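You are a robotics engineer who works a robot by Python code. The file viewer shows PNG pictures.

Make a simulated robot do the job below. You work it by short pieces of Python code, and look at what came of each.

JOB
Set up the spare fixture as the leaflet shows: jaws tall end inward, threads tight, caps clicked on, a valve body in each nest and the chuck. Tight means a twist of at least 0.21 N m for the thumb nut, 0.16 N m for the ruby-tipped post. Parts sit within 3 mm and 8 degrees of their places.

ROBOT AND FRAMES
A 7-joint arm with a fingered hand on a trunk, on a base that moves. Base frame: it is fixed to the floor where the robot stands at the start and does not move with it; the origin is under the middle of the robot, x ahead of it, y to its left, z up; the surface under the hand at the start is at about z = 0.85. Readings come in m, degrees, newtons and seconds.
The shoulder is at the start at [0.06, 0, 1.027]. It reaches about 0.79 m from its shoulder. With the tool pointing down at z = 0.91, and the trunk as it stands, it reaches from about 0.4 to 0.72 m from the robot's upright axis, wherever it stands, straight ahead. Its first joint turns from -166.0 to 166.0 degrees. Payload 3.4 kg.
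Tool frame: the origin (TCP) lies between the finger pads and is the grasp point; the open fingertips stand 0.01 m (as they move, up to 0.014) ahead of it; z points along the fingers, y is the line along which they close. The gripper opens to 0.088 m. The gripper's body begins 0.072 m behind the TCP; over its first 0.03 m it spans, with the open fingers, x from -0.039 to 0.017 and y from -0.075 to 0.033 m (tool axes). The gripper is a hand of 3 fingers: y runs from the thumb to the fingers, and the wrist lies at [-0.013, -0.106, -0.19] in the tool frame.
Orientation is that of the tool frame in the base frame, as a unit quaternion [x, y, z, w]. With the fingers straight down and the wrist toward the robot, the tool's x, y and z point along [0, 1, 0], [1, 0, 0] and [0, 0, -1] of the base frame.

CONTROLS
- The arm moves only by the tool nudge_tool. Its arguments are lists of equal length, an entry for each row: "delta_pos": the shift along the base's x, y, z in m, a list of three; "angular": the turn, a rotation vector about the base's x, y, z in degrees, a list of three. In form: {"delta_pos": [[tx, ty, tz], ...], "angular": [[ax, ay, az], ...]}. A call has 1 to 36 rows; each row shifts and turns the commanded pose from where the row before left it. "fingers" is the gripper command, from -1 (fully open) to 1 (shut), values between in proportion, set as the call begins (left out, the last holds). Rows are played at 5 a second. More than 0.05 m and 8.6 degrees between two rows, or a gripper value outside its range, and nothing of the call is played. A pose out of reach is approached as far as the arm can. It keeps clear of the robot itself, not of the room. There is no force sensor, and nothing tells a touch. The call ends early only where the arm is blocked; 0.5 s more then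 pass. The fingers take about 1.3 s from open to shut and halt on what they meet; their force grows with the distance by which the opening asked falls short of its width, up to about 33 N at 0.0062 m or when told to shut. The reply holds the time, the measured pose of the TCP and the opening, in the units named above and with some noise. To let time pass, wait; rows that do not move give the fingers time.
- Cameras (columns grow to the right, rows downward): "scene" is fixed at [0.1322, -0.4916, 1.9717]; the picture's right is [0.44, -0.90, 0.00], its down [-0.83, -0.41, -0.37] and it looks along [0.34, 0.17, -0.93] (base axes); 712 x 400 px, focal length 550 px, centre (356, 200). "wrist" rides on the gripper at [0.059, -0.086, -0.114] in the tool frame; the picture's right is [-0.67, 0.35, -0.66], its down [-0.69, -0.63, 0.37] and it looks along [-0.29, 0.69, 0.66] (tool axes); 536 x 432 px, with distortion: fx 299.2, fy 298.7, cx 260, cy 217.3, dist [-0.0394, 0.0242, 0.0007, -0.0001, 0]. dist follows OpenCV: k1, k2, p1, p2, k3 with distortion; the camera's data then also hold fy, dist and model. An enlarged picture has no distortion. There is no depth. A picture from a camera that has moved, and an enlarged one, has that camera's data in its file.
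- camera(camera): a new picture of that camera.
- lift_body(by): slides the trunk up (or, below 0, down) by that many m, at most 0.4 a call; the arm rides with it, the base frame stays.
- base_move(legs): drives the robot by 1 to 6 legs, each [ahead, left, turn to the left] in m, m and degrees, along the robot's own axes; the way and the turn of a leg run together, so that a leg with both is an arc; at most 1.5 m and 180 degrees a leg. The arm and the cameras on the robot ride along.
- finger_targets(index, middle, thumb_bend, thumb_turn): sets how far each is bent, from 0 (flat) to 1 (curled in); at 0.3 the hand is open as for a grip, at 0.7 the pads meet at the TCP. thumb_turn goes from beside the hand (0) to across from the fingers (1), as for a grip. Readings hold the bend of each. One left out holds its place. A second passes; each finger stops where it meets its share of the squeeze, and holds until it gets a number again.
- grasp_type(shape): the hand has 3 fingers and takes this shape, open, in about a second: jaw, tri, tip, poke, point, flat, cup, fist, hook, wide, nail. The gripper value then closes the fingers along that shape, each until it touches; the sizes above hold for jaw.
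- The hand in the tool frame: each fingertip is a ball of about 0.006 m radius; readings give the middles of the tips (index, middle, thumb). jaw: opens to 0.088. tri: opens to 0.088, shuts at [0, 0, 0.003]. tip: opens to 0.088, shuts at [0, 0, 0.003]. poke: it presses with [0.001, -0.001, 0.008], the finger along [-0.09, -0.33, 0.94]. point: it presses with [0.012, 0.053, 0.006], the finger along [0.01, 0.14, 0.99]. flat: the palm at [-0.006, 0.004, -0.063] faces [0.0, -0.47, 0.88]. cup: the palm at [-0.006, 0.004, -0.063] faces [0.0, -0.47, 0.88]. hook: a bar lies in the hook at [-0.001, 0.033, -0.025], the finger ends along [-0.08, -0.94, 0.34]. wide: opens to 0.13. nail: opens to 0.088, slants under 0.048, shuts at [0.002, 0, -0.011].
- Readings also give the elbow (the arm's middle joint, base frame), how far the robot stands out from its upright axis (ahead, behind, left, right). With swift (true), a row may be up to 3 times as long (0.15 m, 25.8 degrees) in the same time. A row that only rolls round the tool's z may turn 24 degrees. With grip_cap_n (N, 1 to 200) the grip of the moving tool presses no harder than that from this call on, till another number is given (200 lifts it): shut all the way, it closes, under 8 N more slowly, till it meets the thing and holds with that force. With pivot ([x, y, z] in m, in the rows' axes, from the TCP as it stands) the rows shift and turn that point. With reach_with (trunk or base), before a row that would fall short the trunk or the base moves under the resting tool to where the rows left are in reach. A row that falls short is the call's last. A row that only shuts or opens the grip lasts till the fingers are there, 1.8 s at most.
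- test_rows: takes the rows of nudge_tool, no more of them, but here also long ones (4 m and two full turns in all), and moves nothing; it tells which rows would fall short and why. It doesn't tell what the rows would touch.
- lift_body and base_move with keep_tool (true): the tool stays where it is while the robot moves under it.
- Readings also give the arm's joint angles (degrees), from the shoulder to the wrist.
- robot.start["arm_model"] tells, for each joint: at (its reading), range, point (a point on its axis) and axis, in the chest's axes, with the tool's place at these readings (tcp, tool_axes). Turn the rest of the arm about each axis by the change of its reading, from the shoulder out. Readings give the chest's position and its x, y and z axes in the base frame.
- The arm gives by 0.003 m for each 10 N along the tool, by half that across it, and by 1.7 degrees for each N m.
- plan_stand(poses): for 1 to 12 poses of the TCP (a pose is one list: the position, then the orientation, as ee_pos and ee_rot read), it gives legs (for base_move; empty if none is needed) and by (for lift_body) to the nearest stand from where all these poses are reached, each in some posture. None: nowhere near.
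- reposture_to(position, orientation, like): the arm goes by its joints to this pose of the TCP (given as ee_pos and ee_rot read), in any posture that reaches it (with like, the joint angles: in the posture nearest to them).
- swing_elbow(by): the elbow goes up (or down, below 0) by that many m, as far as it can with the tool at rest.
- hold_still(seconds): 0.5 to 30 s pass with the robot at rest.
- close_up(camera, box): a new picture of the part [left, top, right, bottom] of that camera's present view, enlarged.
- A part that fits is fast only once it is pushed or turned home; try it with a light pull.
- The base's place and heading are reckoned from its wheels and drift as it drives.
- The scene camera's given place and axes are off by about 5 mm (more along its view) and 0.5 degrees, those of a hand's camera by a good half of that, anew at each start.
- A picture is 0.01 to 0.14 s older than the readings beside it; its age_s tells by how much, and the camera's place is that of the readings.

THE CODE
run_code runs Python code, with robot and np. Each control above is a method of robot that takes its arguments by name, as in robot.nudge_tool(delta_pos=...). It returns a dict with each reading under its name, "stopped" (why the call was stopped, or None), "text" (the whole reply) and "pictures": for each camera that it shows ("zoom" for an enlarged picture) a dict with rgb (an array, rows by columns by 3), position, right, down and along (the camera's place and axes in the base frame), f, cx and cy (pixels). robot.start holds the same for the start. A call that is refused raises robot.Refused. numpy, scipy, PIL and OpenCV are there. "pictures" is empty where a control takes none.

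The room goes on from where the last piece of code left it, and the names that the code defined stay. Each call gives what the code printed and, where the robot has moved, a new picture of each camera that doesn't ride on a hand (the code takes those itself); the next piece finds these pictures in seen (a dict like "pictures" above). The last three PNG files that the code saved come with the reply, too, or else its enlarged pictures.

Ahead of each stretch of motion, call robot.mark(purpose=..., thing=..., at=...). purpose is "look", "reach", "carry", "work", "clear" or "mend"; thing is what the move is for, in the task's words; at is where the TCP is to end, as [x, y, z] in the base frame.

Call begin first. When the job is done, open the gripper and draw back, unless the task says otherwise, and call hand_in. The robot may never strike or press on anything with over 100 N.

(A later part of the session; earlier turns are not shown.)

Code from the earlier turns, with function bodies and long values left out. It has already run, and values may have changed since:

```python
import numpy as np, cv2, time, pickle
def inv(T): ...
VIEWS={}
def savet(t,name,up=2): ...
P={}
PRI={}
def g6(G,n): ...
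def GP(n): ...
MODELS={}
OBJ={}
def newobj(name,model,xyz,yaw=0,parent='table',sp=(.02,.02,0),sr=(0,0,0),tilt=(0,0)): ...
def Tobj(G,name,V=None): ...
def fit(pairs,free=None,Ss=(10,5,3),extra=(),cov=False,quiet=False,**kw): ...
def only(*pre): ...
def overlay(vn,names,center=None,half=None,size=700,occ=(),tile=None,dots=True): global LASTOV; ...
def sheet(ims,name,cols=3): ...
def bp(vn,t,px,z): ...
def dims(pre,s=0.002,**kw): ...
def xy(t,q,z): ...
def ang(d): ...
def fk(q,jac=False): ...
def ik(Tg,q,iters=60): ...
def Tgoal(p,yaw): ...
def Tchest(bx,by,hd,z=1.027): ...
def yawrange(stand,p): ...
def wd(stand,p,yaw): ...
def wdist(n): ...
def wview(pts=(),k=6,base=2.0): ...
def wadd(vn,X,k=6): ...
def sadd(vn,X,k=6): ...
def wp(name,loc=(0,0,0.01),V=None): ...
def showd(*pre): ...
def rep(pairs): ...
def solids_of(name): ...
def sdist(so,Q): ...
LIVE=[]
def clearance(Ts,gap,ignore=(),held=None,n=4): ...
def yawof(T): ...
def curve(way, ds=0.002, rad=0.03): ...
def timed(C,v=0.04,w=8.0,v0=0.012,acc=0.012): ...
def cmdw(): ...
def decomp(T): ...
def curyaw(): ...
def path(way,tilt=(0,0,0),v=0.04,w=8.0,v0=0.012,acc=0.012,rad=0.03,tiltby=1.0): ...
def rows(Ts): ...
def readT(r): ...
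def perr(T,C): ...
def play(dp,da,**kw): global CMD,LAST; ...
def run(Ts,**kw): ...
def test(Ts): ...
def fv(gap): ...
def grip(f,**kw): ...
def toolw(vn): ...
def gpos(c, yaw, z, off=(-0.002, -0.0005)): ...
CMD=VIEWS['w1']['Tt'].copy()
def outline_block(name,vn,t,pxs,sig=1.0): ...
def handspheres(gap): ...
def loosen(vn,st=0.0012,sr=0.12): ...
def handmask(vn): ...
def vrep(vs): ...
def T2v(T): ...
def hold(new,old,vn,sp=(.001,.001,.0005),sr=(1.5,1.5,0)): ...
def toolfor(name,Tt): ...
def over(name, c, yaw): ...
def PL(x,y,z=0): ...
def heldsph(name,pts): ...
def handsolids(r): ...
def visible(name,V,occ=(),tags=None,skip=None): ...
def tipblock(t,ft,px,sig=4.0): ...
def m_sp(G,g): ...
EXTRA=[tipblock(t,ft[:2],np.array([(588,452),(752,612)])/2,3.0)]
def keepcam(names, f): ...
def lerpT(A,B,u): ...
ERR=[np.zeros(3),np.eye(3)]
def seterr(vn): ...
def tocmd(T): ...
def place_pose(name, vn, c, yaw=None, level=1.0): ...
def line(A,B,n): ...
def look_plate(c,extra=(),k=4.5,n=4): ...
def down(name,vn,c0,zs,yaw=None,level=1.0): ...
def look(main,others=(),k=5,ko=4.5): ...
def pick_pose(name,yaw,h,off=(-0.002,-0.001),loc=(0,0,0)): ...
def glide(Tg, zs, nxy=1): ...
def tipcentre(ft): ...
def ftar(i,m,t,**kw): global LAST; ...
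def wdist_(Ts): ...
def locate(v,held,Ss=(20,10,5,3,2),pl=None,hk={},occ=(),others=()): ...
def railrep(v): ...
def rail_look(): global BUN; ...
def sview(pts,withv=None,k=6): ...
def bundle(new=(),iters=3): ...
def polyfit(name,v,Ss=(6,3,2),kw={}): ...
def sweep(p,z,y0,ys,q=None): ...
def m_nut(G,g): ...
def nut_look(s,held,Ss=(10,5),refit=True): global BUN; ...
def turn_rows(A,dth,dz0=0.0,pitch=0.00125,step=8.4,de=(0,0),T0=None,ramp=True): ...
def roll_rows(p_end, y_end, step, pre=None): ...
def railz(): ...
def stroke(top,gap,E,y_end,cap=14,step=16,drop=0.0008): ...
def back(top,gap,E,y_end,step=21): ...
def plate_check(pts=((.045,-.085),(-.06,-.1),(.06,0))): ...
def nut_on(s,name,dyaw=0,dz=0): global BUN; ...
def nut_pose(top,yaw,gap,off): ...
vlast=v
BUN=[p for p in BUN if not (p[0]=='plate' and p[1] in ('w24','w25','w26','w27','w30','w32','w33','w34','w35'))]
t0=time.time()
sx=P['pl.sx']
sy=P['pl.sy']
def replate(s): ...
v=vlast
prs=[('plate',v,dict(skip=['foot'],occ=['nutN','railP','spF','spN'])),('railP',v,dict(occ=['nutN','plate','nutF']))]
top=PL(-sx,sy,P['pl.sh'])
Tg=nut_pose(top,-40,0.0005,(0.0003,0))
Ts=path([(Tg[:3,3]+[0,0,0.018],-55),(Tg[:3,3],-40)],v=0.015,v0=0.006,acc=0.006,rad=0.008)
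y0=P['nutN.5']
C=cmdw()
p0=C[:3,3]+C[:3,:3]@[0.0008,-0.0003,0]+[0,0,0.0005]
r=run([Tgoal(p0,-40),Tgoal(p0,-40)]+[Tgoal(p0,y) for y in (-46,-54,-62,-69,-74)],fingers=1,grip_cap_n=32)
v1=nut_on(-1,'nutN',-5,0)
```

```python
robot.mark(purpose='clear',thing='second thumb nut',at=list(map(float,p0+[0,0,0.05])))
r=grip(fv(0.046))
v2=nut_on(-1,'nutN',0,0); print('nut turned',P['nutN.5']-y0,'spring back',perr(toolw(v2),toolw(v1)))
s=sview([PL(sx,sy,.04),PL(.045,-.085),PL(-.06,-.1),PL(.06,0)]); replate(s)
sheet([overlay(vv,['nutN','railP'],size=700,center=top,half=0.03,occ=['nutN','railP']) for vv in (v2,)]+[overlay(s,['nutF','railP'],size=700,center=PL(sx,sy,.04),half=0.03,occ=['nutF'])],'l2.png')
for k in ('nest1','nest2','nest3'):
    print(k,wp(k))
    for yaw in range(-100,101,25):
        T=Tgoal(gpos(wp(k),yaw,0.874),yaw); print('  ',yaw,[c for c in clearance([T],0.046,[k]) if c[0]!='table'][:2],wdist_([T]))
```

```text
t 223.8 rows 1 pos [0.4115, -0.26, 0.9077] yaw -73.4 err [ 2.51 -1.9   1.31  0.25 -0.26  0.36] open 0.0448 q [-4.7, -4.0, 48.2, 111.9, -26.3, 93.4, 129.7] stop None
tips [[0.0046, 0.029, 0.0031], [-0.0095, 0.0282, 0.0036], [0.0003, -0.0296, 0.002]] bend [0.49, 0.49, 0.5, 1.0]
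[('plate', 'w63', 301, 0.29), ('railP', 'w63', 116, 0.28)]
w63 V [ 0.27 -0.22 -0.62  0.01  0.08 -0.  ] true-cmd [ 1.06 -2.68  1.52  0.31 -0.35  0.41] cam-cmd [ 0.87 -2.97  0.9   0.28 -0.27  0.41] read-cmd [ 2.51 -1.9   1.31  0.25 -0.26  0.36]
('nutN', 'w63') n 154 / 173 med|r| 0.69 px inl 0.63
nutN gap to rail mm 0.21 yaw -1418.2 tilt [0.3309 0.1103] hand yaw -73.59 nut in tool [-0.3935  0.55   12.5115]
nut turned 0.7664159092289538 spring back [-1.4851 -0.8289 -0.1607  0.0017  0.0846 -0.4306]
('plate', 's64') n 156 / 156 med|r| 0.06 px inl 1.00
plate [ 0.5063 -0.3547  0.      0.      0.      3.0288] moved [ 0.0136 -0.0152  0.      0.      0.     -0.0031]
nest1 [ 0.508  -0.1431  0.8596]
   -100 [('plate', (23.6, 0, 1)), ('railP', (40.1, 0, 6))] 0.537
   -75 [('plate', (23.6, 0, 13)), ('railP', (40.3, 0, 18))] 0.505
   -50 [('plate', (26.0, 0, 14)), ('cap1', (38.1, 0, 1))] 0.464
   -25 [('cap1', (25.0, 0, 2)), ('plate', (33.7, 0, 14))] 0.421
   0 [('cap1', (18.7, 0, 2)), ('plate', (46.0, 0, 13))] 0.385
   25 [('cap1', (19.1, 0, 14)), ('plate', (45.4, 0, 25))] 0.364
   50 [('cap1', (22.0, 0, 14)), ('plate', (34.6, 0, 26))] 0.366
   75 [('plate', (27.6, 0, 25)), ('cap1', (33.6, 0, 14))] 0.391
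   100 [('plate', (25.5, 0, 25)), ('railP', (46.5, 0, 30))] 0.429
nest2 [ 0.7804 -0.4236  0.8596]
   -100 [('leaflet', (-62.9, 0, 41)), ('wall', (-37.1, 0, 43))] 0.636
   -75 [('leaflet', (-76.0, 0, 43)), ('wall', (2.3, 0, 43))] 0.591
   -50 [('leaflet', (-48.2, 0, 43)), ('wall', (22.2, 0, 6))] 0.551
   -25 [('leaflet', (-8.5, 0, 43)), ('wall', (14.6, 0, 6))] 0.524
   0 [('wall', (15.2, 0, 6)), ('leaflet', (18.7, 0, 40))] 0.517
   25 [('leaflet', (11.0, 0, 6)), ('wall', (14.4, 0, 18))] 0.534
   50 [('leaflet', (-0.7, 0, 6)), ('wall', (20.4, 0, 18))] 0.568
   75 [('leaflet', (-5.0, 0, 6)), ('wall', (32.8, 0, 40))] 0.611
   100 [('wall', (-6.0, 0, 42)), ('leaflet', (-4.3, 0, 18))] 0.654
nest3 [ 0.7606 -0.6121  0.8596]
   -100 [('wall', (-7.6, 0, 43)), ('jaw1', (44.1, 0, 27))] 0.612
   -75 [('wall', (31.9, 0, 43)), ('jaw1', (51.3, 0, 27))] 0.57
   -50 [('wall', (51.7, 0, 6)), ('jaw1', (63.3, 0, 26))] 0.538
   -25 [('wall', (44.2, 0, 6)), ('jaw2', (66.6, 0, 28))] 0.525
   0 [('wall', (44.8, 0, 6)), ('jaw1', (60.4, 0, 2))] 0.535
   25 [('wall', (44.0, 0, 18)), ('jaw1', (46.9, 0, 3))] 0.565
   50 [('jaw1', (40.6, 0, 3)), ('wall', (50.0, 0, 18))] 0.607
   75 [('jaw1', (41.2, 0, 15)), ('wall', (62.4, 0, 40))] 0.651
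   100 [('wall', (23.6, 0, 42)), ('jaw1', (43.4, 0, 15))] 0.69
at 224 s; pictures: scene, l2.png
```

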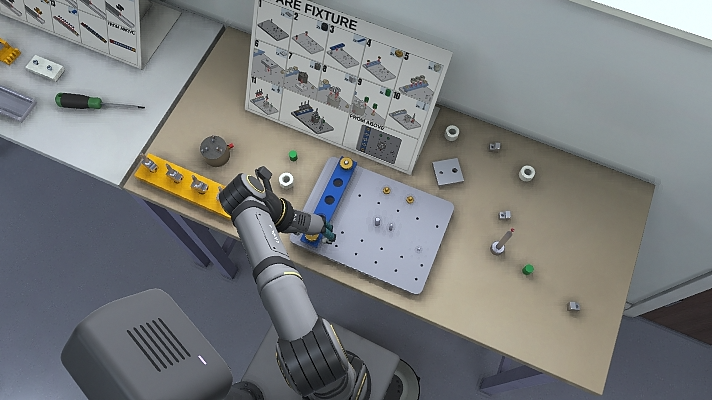

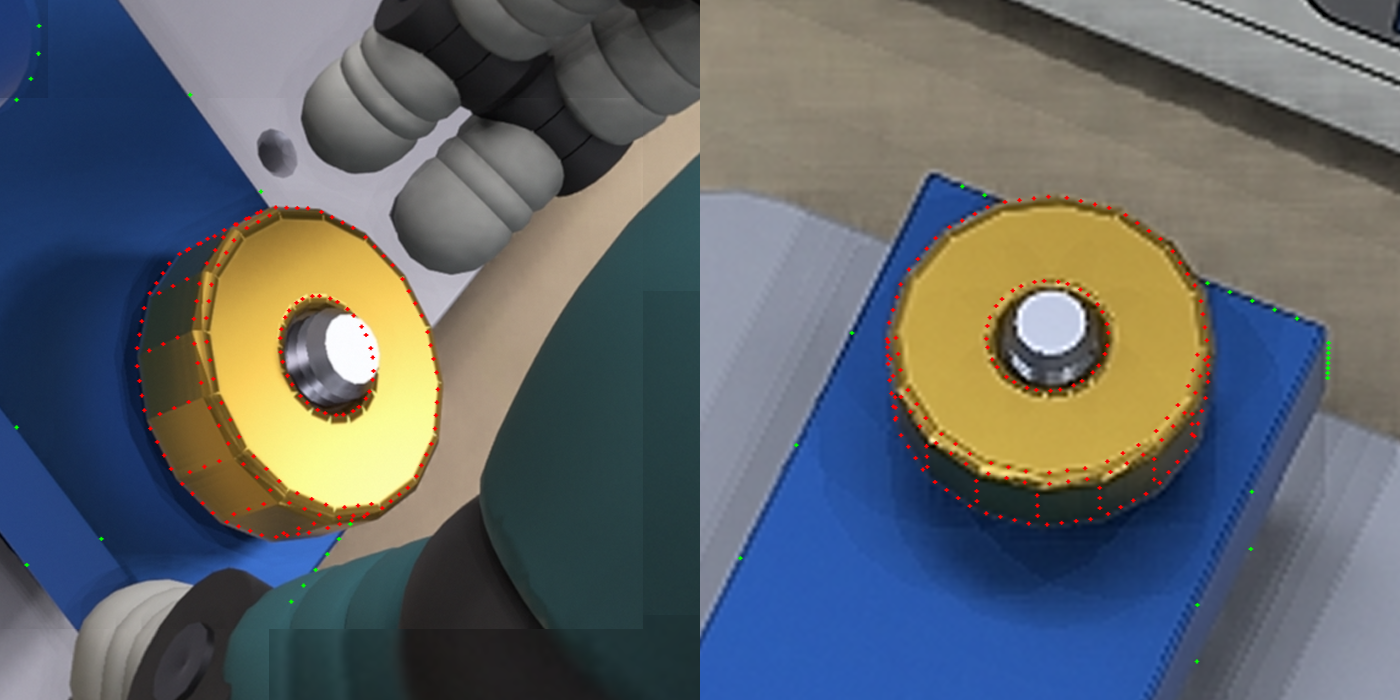

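```python
LIVE.append('nutN'); P['nutN.2']=P['nutF.2']=g6(GP,'railP')[2]+P['ra.h']+0.0002
BIAS=np.array([0.0009,-0.0024,0.0014])
def hover_pick(name,yaw,h,gap,via,hover=0.024,off=(-0.0018,0),thing='',do=True,v=0.04,loc=(0,0,0),ign=()):
    g=gpos(wp(name,loc),yaw,P['tz']+h,off)
    Ts=path(list(via)+[(g+[0,0,hover+0.04]-BIAS,yaw),(g+[0,0,hover]-BIAS,yaw)],v=v,v0=0.009,acc=0.009,rad=0.045,tiltby=0.6)
    c=clearance(Ts[1:],gap,ign,n=5); print(c,wdist_(Ts)); dp,da=rows(Ts); txt=robot.test_rows(delta_pos=dp[:36],angular=da[:36])['text']; print(len(Ts),txt.split('\n')[0] if txt.startswith('every') else txt)
    if not do or c[0][1][0]<3 or not txt.startswith('every'): print('NOT RUN'); return None
    robot.mark(purpose='reach',thing=thing,at=list(map(float,g)))
    r=run(Ts,fingers=fv(gap)); print('elbow',r['elbow']); return r
def see_pick(name,others,hk={},k=5,loc=(0,0,.01),plate=()):
    v=look(wp(name,loc),[wp(o) for o in others]+[PL(*q) for q in plate],k=k)
    prs=[(o,v,dict(occ=[name])) for o in others]+([('plate',v,dict(skip=['foot'],occ=[name]+[o for o in LIVE if OBJ[o]['parent']!='table']))] if plate else [])
    fit(prs+[(name,v,hk)],only('V'+v),Ss=(20,10,4,2),quiet=True); o=g6(GP,name)
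    PRI[name+'.0']=(o[0],.005); PRI[name+'.1']=(o[1],.005)
    fit(prs+[(name,v,hk)],only('V'+v,name),Ss=(6,3,2),quiet=True); rep(prs+[(name,v)]); vrep([v]); seterr(v); print(name,'shift',(g6(GP,name)-o)*[1e3,1e3,1e3,1,1,1])
    savet(VIEWS[v]['tiles'][0],'l1.png',1.5); sheet([overlay(v,[name],size=500)],'l2.png'); return v
p0=cmdw()[:3,3]
r=hover_pick('nest1',-74,0.0245,0.046,[(np.r_[p0[:2],0.955],-74)],thing='first white nest')
v=see_pick('nest1',['cap1','railP'],plate=[(.045,.03),(.03,.145)])
```

```text
[('nest1', (12.8, 8, 0)), ('nutN', (15.7, 0, 0)), ('plate', (20.8, 0, 0)), ('railP', (25.2, 0, 0)), ('table', (37.3, 8, 24))] 0.383
10 every row is in reach
t 226.3 rows 10 pos [0.5057, -0.1433, 0.9] yaw -73.4 err [ 0.73 -1.61  2.92  0.25 -0.26  0.36] open 0.0451 q [-28.5, 36.9, 40.1, 68.4, -47.8, 109.9, 136.6] stop None
elbow [0.3217, -0.3262, 1.1008]
[('cap1', 'w65', 50, 0.37), ('railP', 'w65', 82, 0.22), ('plate', 'w65', 132, 0.35), ('nest1', 'w65', 54, 0.18)]
w65 V [ 0.25  1.74 -0.35  0.    0.02 -0.03] true-cmd [ 1.59 -1.85  2.18  0.23 -0.26  0.34] cam-cmd [ 0.86 -0.25  1.83  0.22 -0.24  0.32] read-cmd [ 0.73 -1.61  2.92  0.25 -0.26  0.36]
nest1 shift [0.0478 0.0451 0.     0.     0.     0.    ]
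at 226 s; pictures: scene, l1.png, l2.png
```

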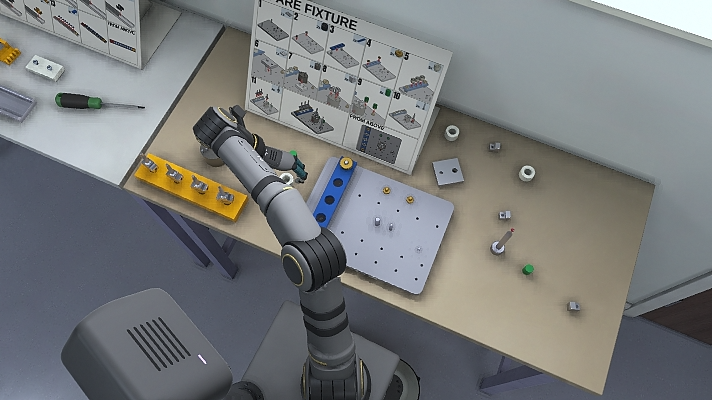

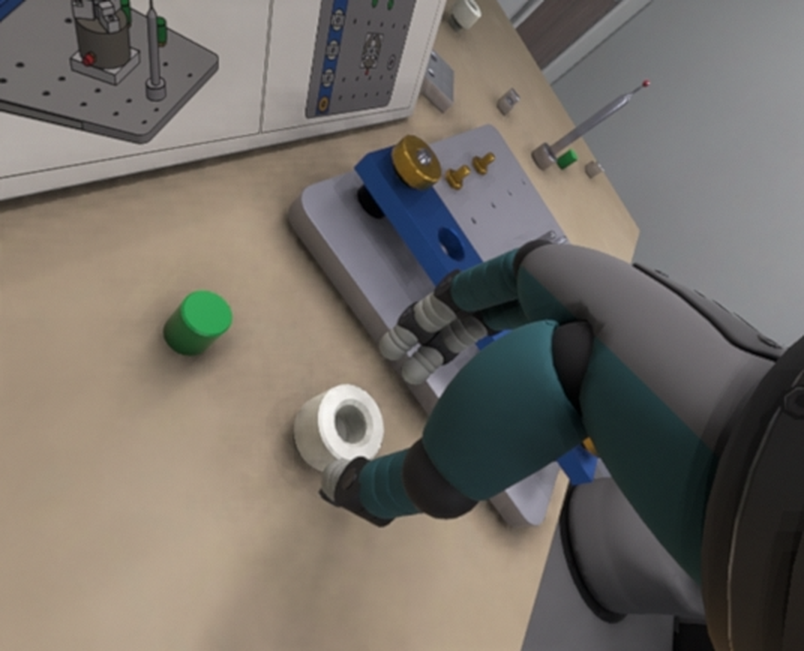

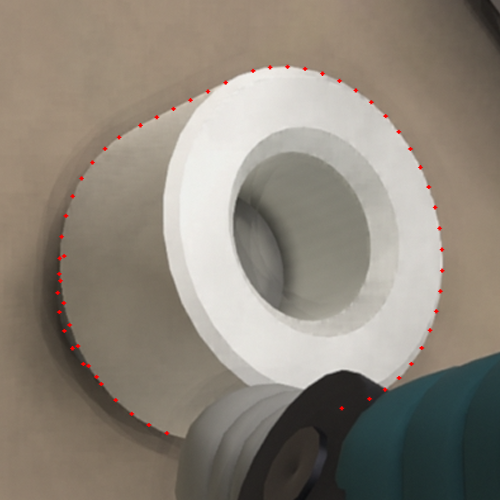

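```python
def m_nest(G,g):
    D=lambda k:G('ne.'+k); r,h=D('r'),D('h')
    g.circ(0,0,h-D('ch'),r,'back',72,'top'); g.circ(0,0,D('z0'),r,'front',72,'bot'); g.sil(0,0,r,D('z0'),h-.001,8,'sil')
    g.cyl(0,0,D('sr'),0.0005,D('z0'),top=False,tag='spig',ns=3)
    g.circ(0,0,h-D('c2'),r,'front',72,'fine1'); g.circ(0,0,h,D('h2'),'all',40,'fine2'); g.circ(0,0,h-D('hd'),D('hr'),'all',40,'fine3')
    g.solids.append(('c',0,0,r,D('z0'),h-0.003))
MODELS['nest']=m_nest; dims('ne',c2=0.9,h2=9.3,hd=1.8,hr=7.3,s=0.001)
fit([('nest1','w65',dict(skip=['spig'])),('nest1','w0',dict(skip=['spig'])),('nest2','w2',dict(skip=['spig'])),('nest3','w40',dict(skip=['spig']))],only('ne.c2','ne.h2','ne.hd','ne.hr'),Ss=(8,5,3,2),thr=1.5); showd('ne')
NS=dict(skip=['spig'],thr=1.5); NSF=dict(skip=['spig','fine'])
def take(name,held,yaw,h,fing,others,off=(-0.0018,0),cap=20,coarse={},hk={},sr=(1.5,1.5,0),zs=(.018,.009,.003,0),loc=(0,0,0),k=5,plate=()):
    Tg=pick_pose(name,yaw,h,off=off,loc=loc); print('descent',perr(Tg,cmdw()))
    r=run(glide(Tg,list(zs),2),grip_cap_n=cap)
    r=ftar(*fing)
    v=look(wp(name,(0,0,h*0.7)),[wp(o) for o in others]+[PL(*q) for q in plate],k=k)
    prs=[(o,v,dict(occ=[name])) for o in others]+([('plate',v,dict(skip=['foot'],occ=[name]+[o for o in LIVE if OBJ[o]['parent']!='table']))] if plate else [])
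    fit(prs,only('V'+v),Ss=(15,8,4,2),quiet=True); rep(prs); vrep([v])
    o=g6(GP,name); newobj(name+'c',OBJ[name]['model'],o[:3],o[5],parent=OBJ[name]['parent'],sp=(.005,.005,0),sr=(0,0,sr[2]))
    fit([(name+'c',v,coarse)],only(name+'c'),Ss=(25,12,6),quiet=True); fit([(name+'c',v,hk)],only(name+'c'),Ss=(5,3,2)); print('moved by grip',(g6(GP,name+'c')-o)*[1e3,1e3,1e3,1,1,1])
    hold(held,name+'c',v,sp=(.003,.003,.0006),sr=sr); LIVE.remove(name)
    sheet([overlay(v,[name+'c'],size=500)],'l1.png'); return v
def carry(held,target,yaw,via,sph,thing,dz,gap=0.03,v=0.04,minc=1.0,appr=0.03):
    g=over(held,target,yaw)-BIAS
    Ts=path(list(via)+[(g+[0,0,appr],yaw),(g,yaw)],v=v,v0=0.008,acc=0.009,rad=0.045)
    c=clearance(Ts[1:],gap,held=heldsph(held,sph),n=5); print(c,wdist_(Ts)); dp,da=rows(Ts); txt=robot.test_rows(delta_pos=dp[:36],angular=da[:36])['text']; print(len(Ts),txt.split('\n')[0] if txt.startswith('every') else txt)
    if c[0][1][0]<minc or not txt.startswith('every'): raise RuntimeError('path not run')
    robot.mark(purpose='carry',thing=thing,at=list(map(float,g+BIAS-[0,0,dz])))
    r=run(Ts); print(r['fingertips'],'elbow',r['elbow']); return r
def see_place(held,target,tiles,refs,coarse={},hk={},k=4.5,half=0.035,dz=0.012,show=True,Ss=(25,12,6)):
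    v=look(target+[0,0,dz],tiles,k=k,ko=4)
    onp=[o for o in LIVE if OBJ[o]['parent']!='table']
    prs=[('plate',v,dict(skip=['foot'],occ=[held]+onp))]+[(o,v,dict(occ=[held,'plate']+onp)) for o in refs]
    fit(prs,only('V'+v),Ss=(15,8,4,2),quiet=True); rep(prs); vrep([v]); seterr(v)
    fit([(held,v,{**coarse,'occ':onp})],only(held),Ss=Ss,quiet=True); fit([(held,v,{**hk,'occ':onp})],only(held),Ss=(5,3,2)); print(held,g6(GP,held)*[1e3,1e3,1e3,1,1,1])
    p,y,t=T2v(Tobj(GP,held,VIEWS[v])); print('held - target',(p-target)*1000,'yaw %.2f'%y,'tilt',t)
    if show: sheet([overlay(v,[held,'plate']+list(refs),size=800,center=target+[0,0,dz],half=half,occ=[held]+onp)],'l2.png')
    return v
take('nest1','h6',-74,0.0245,(0.6,0.6,0.63),['cap1','railP'],coarse=NSF,hk=NS)
def hole(i): return wp('railP',(i*P['ra.nx'],0,P['ra.h']))
NSPH=[(0,0,.006,.006),(0,0,.02,.0155)]
p0=cmdw()[:3,3]
carry('h6',hole(-1)+[0,0,0.005],-74,[(np.r_[p0[:2],0.96],-74)],NSPH,'first white nest',0.016,gap=0.026)
v=see_place('h6',hole(-1),[hole(0),hole(1),PL(.045,.03),PL(-.06,.03),PL(-.05,.145)],['railP'],coarse=NSF,hk=NS)
```

```text
('nest1', 'w65') n 159 / 181 med|r| 0.18 px inl 0.92
('nest1', 'w0') n 192 / 195 med|r| 0.26 px inl 0.91
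('nest2', 'w2') n 178 / 198 med|r| 0.20 px inl 0.94
('nest3', 'w40') n 171 / 199 med|r| 0.21 px inl 0.83
ne {'r': 15.48, 'h': 29.07, 'z0': 11.07, 'sr': 9.46, 'hr': 7.65, 'ch': 0.43, 'c2': 0.46, 'h2': 9.46, 'hd': 1.46}
descent [ -0.6422  -0.5081 -24.784   -0.2291   0.2564  -0.3426]
t 227.5 rows 4 pos [0.5058, -0.1455, 0.8742] yaw -73.9 err [ 1.44 -3.31  1.9   0.19 -0.09  0.24] open 0.0451 q [-28.2, 38.1, 39.3, 71.3, -47.2, 107.1, 138.8] stop None
t 228.7 open 0.0208 tips [[0.0045, 0.0147, 0.0033], [-0.0097, 0.0154, 0.0022], [0.0026, -0.0209, 0.0029]] bend [0.63, 0.63, 0.61, 1.0] centre [-3.48 -2.73] 19.16
[('cap1', 'w66', 49, 0.47), ('railP', 'w66', 75, 0.36)]
w66 V [-0.19  0.05 -1.25 -0.    0.02 -0.04] true-cmd [ 2.17 -2.34  2.08  0.22  0.02  0.18] cam-cmd [ 2.33 -2.23  0.82  0.22  0.03  0.14] read-cmd [ 1.54 -3.21  1.9   0.19 -0.09  0.24]
('nest1c', 'w66') n 107 / 144 med|r| 0.75 px inl 0.63
moved by grip [-1.1744  1.1765  0.      0.      0.      0.    ]
h6 [ -2.05    -2.9165 -24.4129   0.2646  -0.0644  74.1603]
[('railP', (3.6, 8, 47)), ('nutN', (16.0, 8, 48)), ('table', (19.7, 0, 47)), ('plate', (24.7, 8, 48)), ('spN', (32.8, 8, 48))] 0.413
10 every row is in reach
t 231.2 rows 10 pos [0.4579, -0.2584, 0.9259] yaw -73.2 err [ 1.87 -1.38  2.57  0.09  0.06  0.6 ] open 0.0207 q [-16.5, 3.8, 33.2, 102.1, -32.4, 96.3, 126.2] stop None
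[[0.0045, 0.0147, 0.0033], [-0.0097, 0.0154, 0.0022], [0.0005, -0.0208, 0.0037]] elbow [0.2163, -0.4, 1.1628]
[('plate', 'w67', 237, 0.27), ('railP', 'w67', 118, 0.28)]
w67 V [ 0.75  1.2  -0.11 -0.    0.05 -0.08] true-cmd [ 1.18 -2.81  1.99  0.12 -0.09  0.46] cam-cmd [ 0.12 -1.87  1.88  0.11 -0.04  0.38] read-cmd [ 1.87 -1.38  2.57  0.09  0.06  0.6 ]
('h6', 'w67') n 115 / 144 med|r| 0.16 px inl 0.90
h6 [ -0.9534  -3.6461 -23.7056  -1.4252  -4.3104  74.1603]
held - target [-0.0847 -1.6474  6.2886] yaw 0.61 tilt [-4.4129  0.054 ]
at 231 s; pictures: scene, l1.png, l2.png
```

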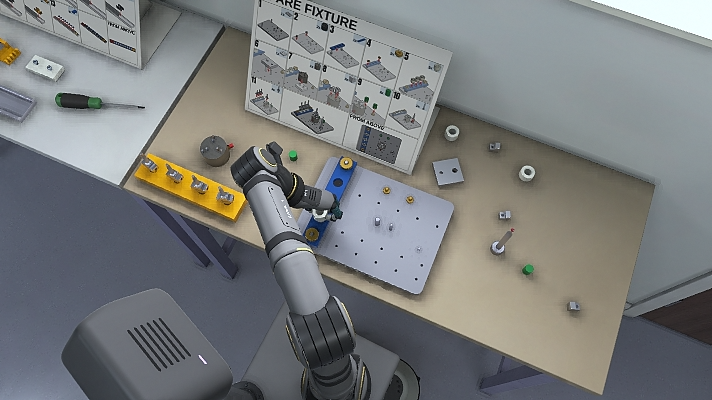

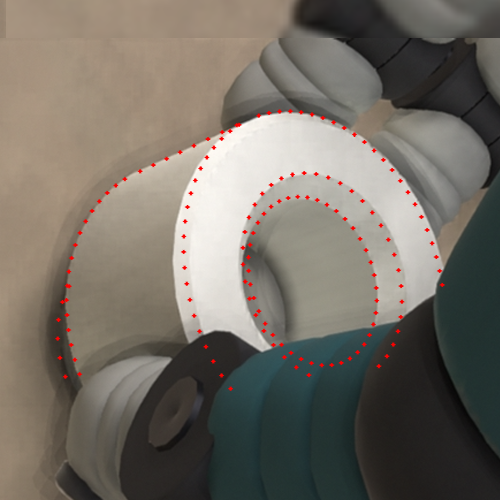

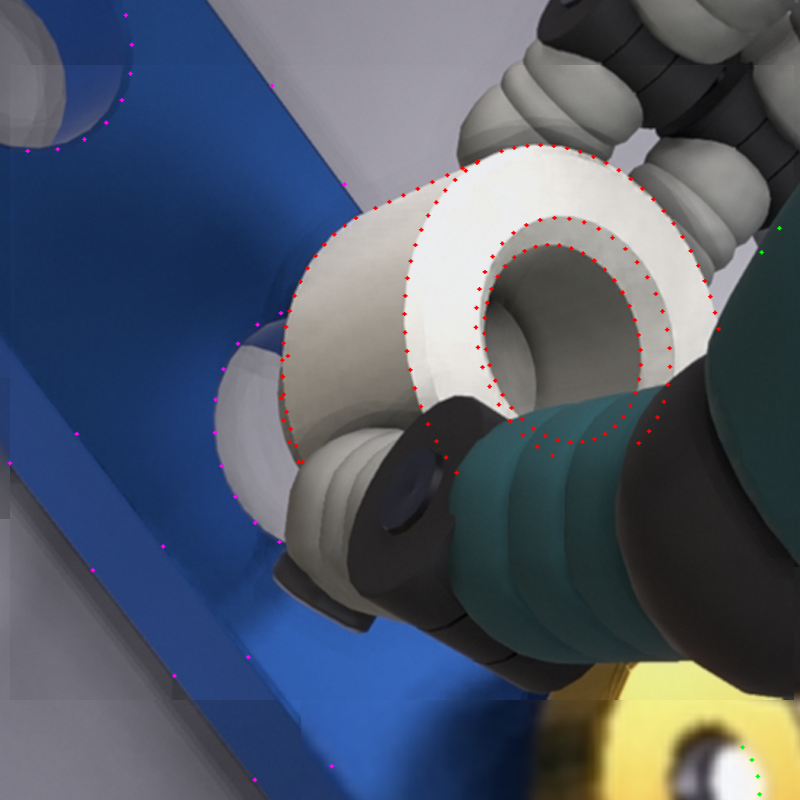

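```python
def insert(held,v,target,dzs,yaw=None,level=1.0,first=0.6,**kw):
    Ts=down(held,v,target,[target[2]+d for d in dzs],yaw=yaw,level=level)
    z=Ts[0][2,3]; Ts[0]=lerpT(cmdw(),Ts[0],first); Ts[0][2,3]=z
    r=run(Ts,**kw); print(r['fingertips']); return r
insert('h6',v,hole(-1),[.0045,.0025,.0005,-.002,-.0055,-.009,-.0115,-.0125])
v=see_place('h6',hole(-1)-[0,0,P['ne.z0']],[hole(0),hole(1),PL(.045,.03),PL(-.06,.03),PL(-.05,.145)],['railP'],coarse=NSF,hk=NS,dz=0.02,Ss=(10,6))
```

```text
t 233.1 rows 8 pos [0.457, -0.259, 0.9084] yaw -73.3 err [ 0.89 -1.81  3.92  0.34 -0.14  0.49] open 0.0207 q [-15.1, 1.3, 32.1, 106.4, -29.0, 89.5, 125.9] stop None
[[0.0045, 0.0147, 0.0033], [-0.0097, 0.0154, 0.0022], [0.0005, -0.0208, 0.0037]]
[('plate', 'w68', 226, 0.27), ('railP', 'w68', 106, 0.31)]
w68 V [-0.76  0.7  -0.13  0.12 -0.01  0.06] true-cmd [ 1.13 -3.    3.35  0.23 -0.23  0.54] cam-cmd [ 1.67 -2.09  3.3   0.12 -0.28  0.59] read-cmd [ 0.89 -1.81  3.92  0.34 -0.14  0.49]
('h6', 'w68') n 92 / 126 med|r| 0.15 px inl 0.88
h6 [ -0.5534  -3.8667 -23.746   -1.5436  -4.6054  74.1603]
held - target [-0.0886 -0.5855 -0.1485] yaw 0.69 tilt [-0.2058 -0.1065]
at 233 s; pictures: scene, l2.png
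```

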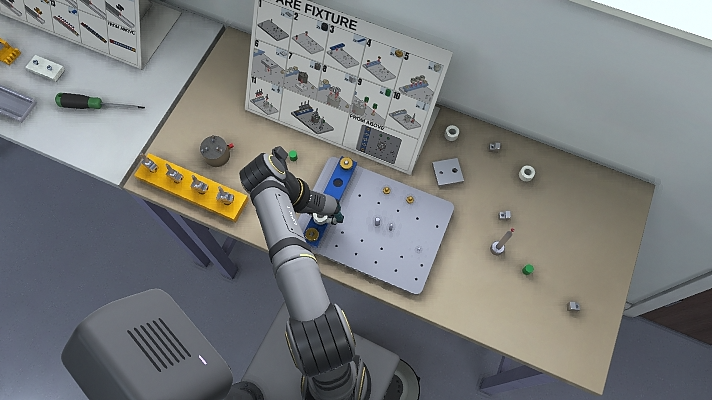

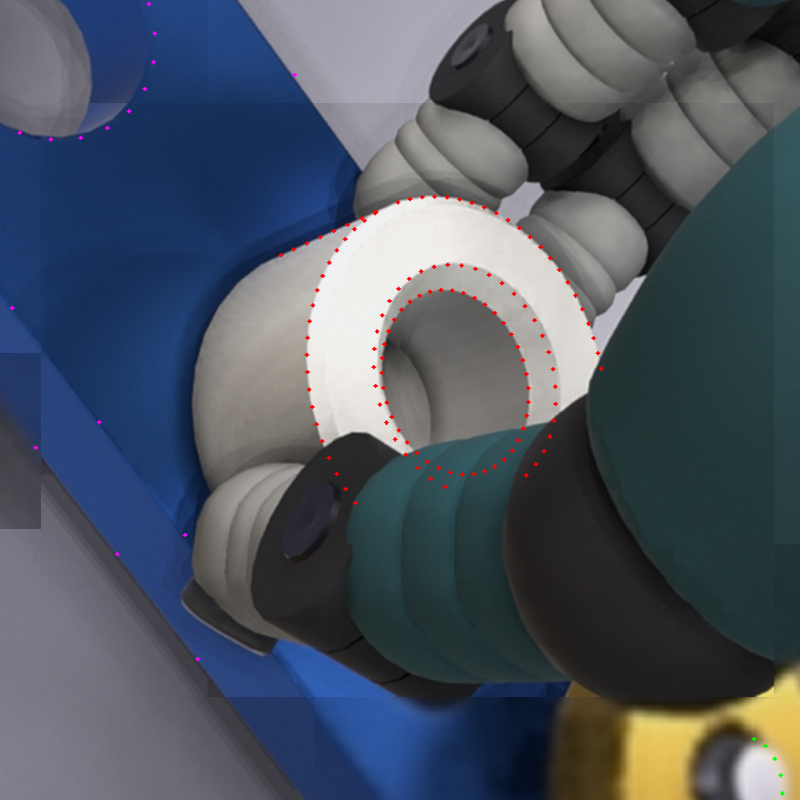

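```python
def placed(new,held,v,parent='plate',**kw):
    p,y,t=T2v(inv(Tobj(GP,parent))@Tobj(GP,held,VIEWS[v])); newobj(new,OBJ[held]['model'],p,y,parent,sp=(.001,.001,.001),sr=kw.get('sr',(0,0,0))); LIVE.append(new)
placed('nestA','h6',v)
p0=cmdw()[:3,3]
robot.mark(purpose='clear',thing='first white nest',at=list(map(float,p0+[0,0,0.09])))
r=grip(fv(0.046))
r=robot.lift_body(by=0.09); LAST=r; CMD[2,3]+=0.09; print(perr(readT(r),CMD),r['chest position'])
r=hover_pick('nest3',-30,0.0245,0.046,[([0.62,-0.46,1.01],-45)],thing='second white nest')
v=see_pick('nest3',['jaw1','nest2','riser'],hk=NS)
```

```text
t 233.9 rows 1 pos [0.4566, -0.26, 0.905] yaw -73.1 err [ 0.49 -2.81  0.52  0.11 -0.18  0.6 ] open 0.0273 q [-15.1, 1.4, 32.1, 106.6, -29.0, 89.4, 126.0] stop None
tips [[0.0048, 0.0176, 0.0029], [-0.0091, 0.0177, 0.0016], [0.0009, -0.0236, 0.0031]] bend [0.6, 0.6, 0.57, 1.0]
[ 0.4932 -1.9111  2.4207  0.0976 -0.0647  0.6055] [0.1186, -0.4296, 0.9986]
[('nest3', (15.1, 15, 12)), ('table', (37.3, 15, 24)), ('wall', (46.4, 14, 6)), ('jaw2', (74.0, 15, 24)), ('jaw1', (76.6, 15, 24))] 0.382
17 every row is in reach
t 240.2 rows 17 pos [0.7611, -0.6112, 0.8994] yaw -29.3 err [ 2.73 -2.48  2.31  0.39  0.02  0.47] open 0.0455 q [22.6, 42.4, 10.0, 68.6, -24.3, 34.9, 27.9] stop None
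elbow [0.368, -0.5043, 1.1691]
[('jaw1', 'w69', 92, 0.28), ('nest3', 'w69', 163, 0.16)]
w69 V [ 1.21  0.36 -0.59 -0.03 -0.03  0.04] true-cmd [ 1.79 -3.18  2.54  0.27 -0.18  0.38] cam-cmd [ 0.89 -4.05  1.94  0.31 -0.17  0.42] read-cmd [ 2.73 -2.48  2.31  0.39  0.02  0.47]
nest3 shift [-0.1353  0.0715  0.      0.      0.      0.    ]
at 240 s; pictures: scene, l1.png, l2.png
```

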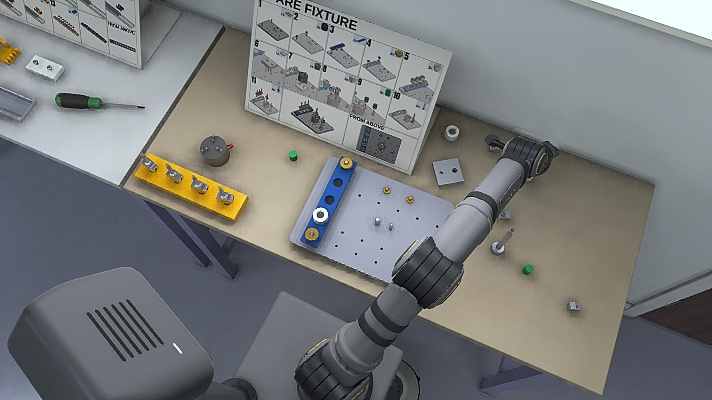

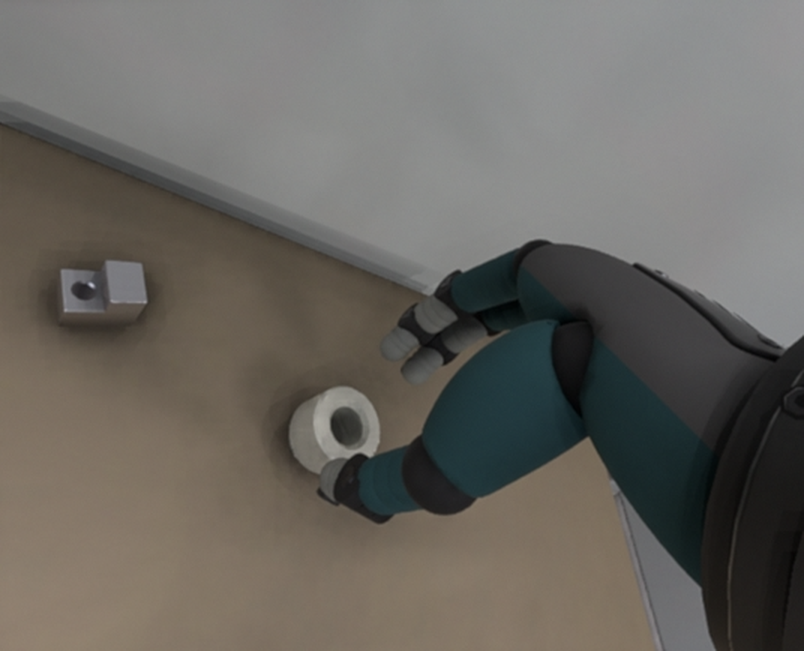

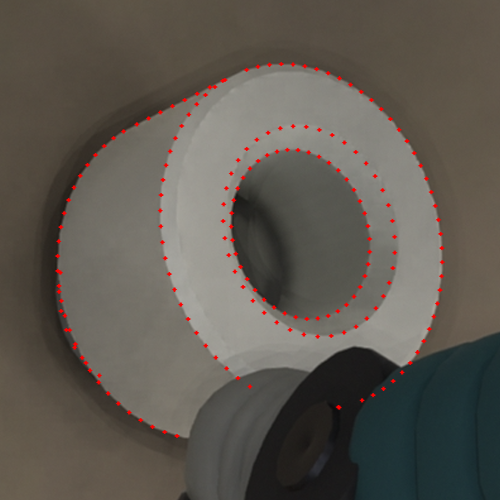

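```python
s=sview([wp('nestA')]); o=g6(GP,'nestA'); fit([('nestA',s,dict(skip=['spig'],occ=['railP']))],only('nestA.0','nestA.1'),Ss=(6,3,2)); print((g6(GP,'nestA')-o)*1000,g6(GP,'nestA')*1000)
BIAS=np.array([0.0012,-0.0027,0.002])
take('nest3','h7',-30,0.0245,(0.595,0.595,0.63),['jaw1'],coarse=NSF,hk=NS,off=(-0.0015,-0.001))
p0=cmdw()[:3,3]
carry('h7',hole(0)+[0,0,0.005],-62,[(np.r_[p0[0]-.01,p0[1],0.97],-30),([0.60,-0.44,1.0],-45)],NSPH,'second white nest',0.016,gap=0.026)
v=see_place('h7',hole(0),[hole(1),hole(-1),PL(.045,.03),PL(0,-.02,.01),PL(-.0,.145)],['railP'],coarse=NSF,hk=NS)
```

```text
('nestA', 's70') n 152 / 166 med|r| 0.12 px inl 0.99
[0.3026 0.7132 0.     0.     0.     0.    ] [  -43.8302   100.7047    34.2164     0.         0.     -2336.7877]
descent [ -0.3043   0.0913 -25.1409  -0.2703   0.1752  -0.3782]
t 241.4 rows 4 pos [0.7597, -0.6107, 0.8735] yaw -29.7 err [ 1.61 -2.08  1.55  0.23  0.13  0.44] open 0.0455 q [21.1, 44.2, 8.0, 70.1, -25.4, 32.1, 30.4] stop None
t 242.6 open 0.02 tips [[0.0058, 0.0169, 0.0043], [-0.0105, 0.0174, 0.0035], [0.0017, -0.0168, 0.003]] bend [0.59, 0.59, 0.63, 1.0] centre [-2.85  0.85] 18.23
[('jaw1', 'w71', 95, 0.38)]
w71 V [ 0.31 -0.39  0.17 -0.03 -0.    0.02] true-cmd [ 1.81 -2.2   2.2   0.35  0.09  0.3 ] cam-cmd [ 2.   -2.66  2.37  0.37  0.11  0.33] read-cmd [ 1.61 -1.98  1.55  0.23  0.13  0.44]
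('nest3c', 'w71') n 110 / 147 med|r| 0.56 px inl 0.74
moved by grip [ 1.0451 -0.717   0.      0.      0.      0.    ]
h7 [  0.8517  -2.4317 -24.16     0.0614  -0.2727  30.073 ]
[('railP', (3.0, 16, 47)), ('nestA', (13.0, 16, 48)), ('table', (22.0, 0, 47)), ('plate', (30.8, 16, 47)), ('wall', (53.3, 0, 6))] 0.378
18 every row is in reach
t 247.4 rows 18 pos [0.5004, -0.2533, 0.9243] yaw -61.5 err [ 2.33 -1.96  1.87  0.25 -0.12  0.29] open 0.0199 q [-20.4, 12.6, 27.2, 109.8, -41.4, 77.2, 125.6] stop None
[[0.0058, 0.0169, 0.0043], [-0.0089, 0.0177, 0.003], [0.0017, -0.0168, 0.003]] elbow [0.2538, -0.385, 1.2429]
[('plate', 'w72', 157, 0.26), ('railP', 'w72', 79, 0.36)]
w72 V [-1.1   0.6   0.19  0.06  0.09  0.08] true-cmd [ 1.59 -3.23  2.01  0.32 -0.12  0.32] cam-cmd [ 2.28 -2.18  2.2   0.22 -0.07  0.4 ] read-cmd [ 2.33 -1.96  1.87  0.25 -0.12  0.29]
('h7', 'w72') n 119 / 146 med|r| 0.18 px inl 0.92
h7 [  0.9299  -2.9963 -24.2727  -1.6158  -1.0548  30.073 ]
held - target [-0.0022 -0.746   4.8835] yaw -31.60 tilt [-1.3778  0.8047]
at 247 s; pictures: scene, l1.png, l2.png
```

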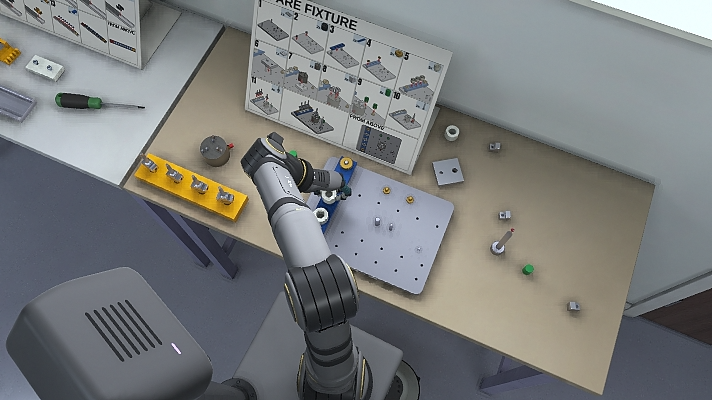

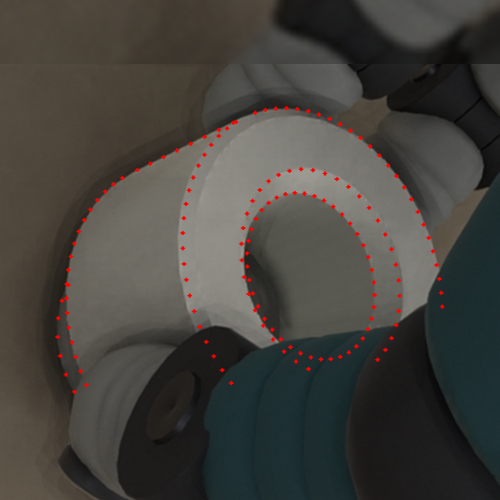

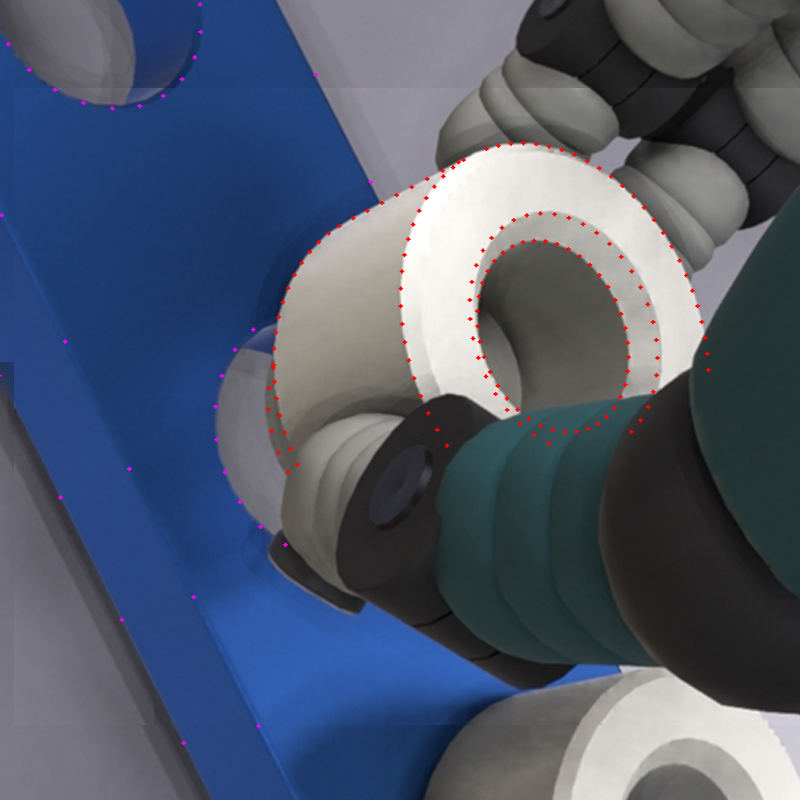

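```python
insert('h7',v,hole(0),[.003,.0005,-.002,-.0055,-.009,-.0115,-.0125],first=1.0)
v=see_place('h7',hole(0)-[0,0,P['ne.z0']],[hole(1),hole(-1),PL(.045,.03),PL(0,-.02,.01),PL(-.0,.145)],['railP'],coarse=NSF,hk=NS,dz=0.02,Ss=(10,6))
t=VIEWS['w69']['tiles'][0]
print([bp('w69',t,np.array(q)/1.5,P['tz']) for q in [(0,125),(200,208),(410,292)]],[bp('w69',t,np.array(q)/1.5,P['tz']) for q in [(0,95),(430,283)]])
t=VIEWS['w1']['tiles'][0]
print([bp('w1',t,np.array(q)/2,P['tz']) for q in [(138,393),(318,254),(590,505)]])
```

```text
t 248.9 rows 7 pos [0.4991, -0.2538, 0.9097] yaw -61.5 err [ 1.35 -2.63  4.58  0.18  0.19  0.29] open 0.0199 q [-16.8, 13.6, 30.9, 111.9, -42.9, 74.5, 128.6] stop None
[[0.0058, 0.0169, 0.0043], [-0.0089, 0.0177, 0.003], [0.0017, -0.0168, 0.003]]
[('plate', 'w73', 156, 0.31), ('railP', 'w73', 70, 0.37)]
w73 V [0.3  0.24 0.25 0.09 0.08 0.01] true-cmd [ 1.39 -2.99  3.79  0.24  0.12  0.29] cam-cmd [ 1.01 -2.92  4.03  0.13  0.15  0.31] read-cmd [ 1.35 -2.63  4.58  0.18  0.19  0.29]
('h7', 'w73') n 117 / 145 med|r| 0.15 px inl 0.92
h7 [  0.9608  -2.9335 -24.0598  -1.3507  -1.1838  30.073 ]
held - target [-0.2421  0.2149  0.5671] yaw -31.64 tilt [-0.0625 -0.0553]
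[array([ 0.8539, -0.4813,  0.8496]), array([ 0.8555, -0.5505,  0.8496]), array([ 0.8609, -0.6781,  0.8496])] [array([ 0.8669, -0.4774,  0.8496]), array([ 0.8753, -0.6972,  0.8496])]
[array([ 0.653 , -0.3771,  0.8496]), array([ 0.8457, -0.3717,  0.8496]), array([ 0.8672, -0.7148,  0.8496])]
at 249 s; pictures: scene, l2.png
```

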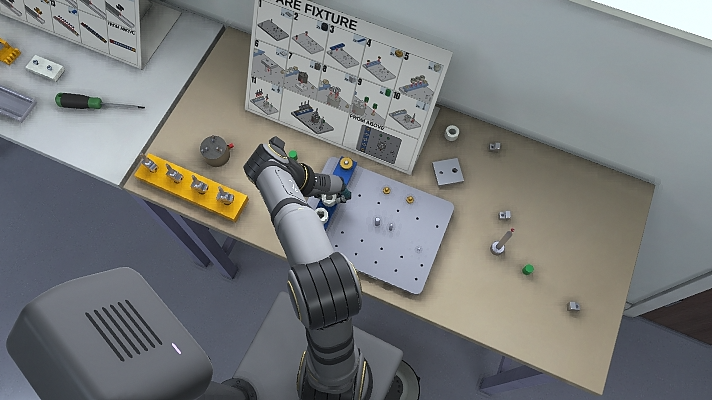

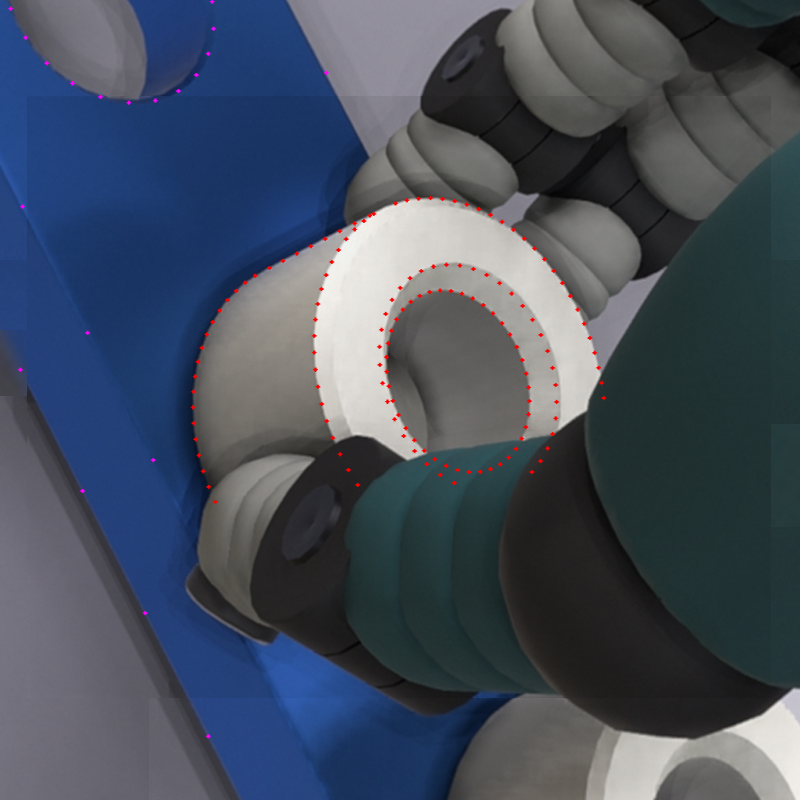

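```python
def release(gap,thing,up=0.05):
    robot.mark(purpose='clear',thing=thing,at=list(map(float,cmdw()[:3,3]+[0,0,up])))
    r=grip(fv(gap))
    if r['opening']<gap-0.006: r=play([[0,0,0]],[[0,0,0]])
    return r
placed('nestB','h7',v)
p0=cmdw()[:3,3]
release(0.045,'second white nest')
r=hover_pick('nest2',8,0.0245,0.045,[(np.r_[p0[:2],0.975],-60),([0.62,-0.45,0.99],-12),([0.745,-0.46,0.965],8)],thing='third white nest')
if r: v=see_pick('nest2',['jaw1','riser'],hk=NS)
```

```text
t 250.3 rows 1 pos [0.4989, -0.2538, 0.9067] yaw -61.5 err [ 1.15 -2.63  1.58  0.18  0.19  0.29] open 0.0454 q [-16.8, 13.8, 30.9, 112.0, -43.0, 74.3, 128.7] stop None
tips [[0.0052, 0.0287, 0.0048], [-0.009, 0.0294, 0.0042], [-0.0002, -0.0294, 0.0033]] bend [0.49, 0.49, 0.49, 1.0]
[('nestB', (12.6, 0, 12)), ('nest2', (14.9, 15, 12)), ('wall', (16.7, 14, 18)), ('leaflet', (19.7, 14, 6)), ('railP', (25.6, 0, 0))] 0.357
17 every row is in reach
t 254.5 rows 17 pos [0.7781, -0.4221, 0.8991] yaw 8.4 err [ 2.06 -2.39  2.51  0.12  0.22  0.24] open 0.0453 q [6.2, 40.7, 5.9, 71.1, 5.5, 32.2, -14.9] stop None
elbow [0.3709, -0.4481, 1.1732]
[('jaw1', 'w74', 89, 0.25), ('riser', 'w74', 31, 0.2), ('nest2', 'w74', 159, 0.15)]
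w74 V [-0.1   0.25  0.46 -0.02  0.01  0.04] true-cmd [ 1.9  -3.08  2.85  0.1   0.1   0.02] cam-cmd [ 1.64 -3.02  3.3   0.08  0.12  0.06] read-cmd [ 2.06 -2.39  2.51  0.12  0.22  0.24]
nest2 shift [ 0.1774 -0.0521  0.      0.      0.      0.    ]
at 255 s; pictures: scene, l1.png, l2.png
```

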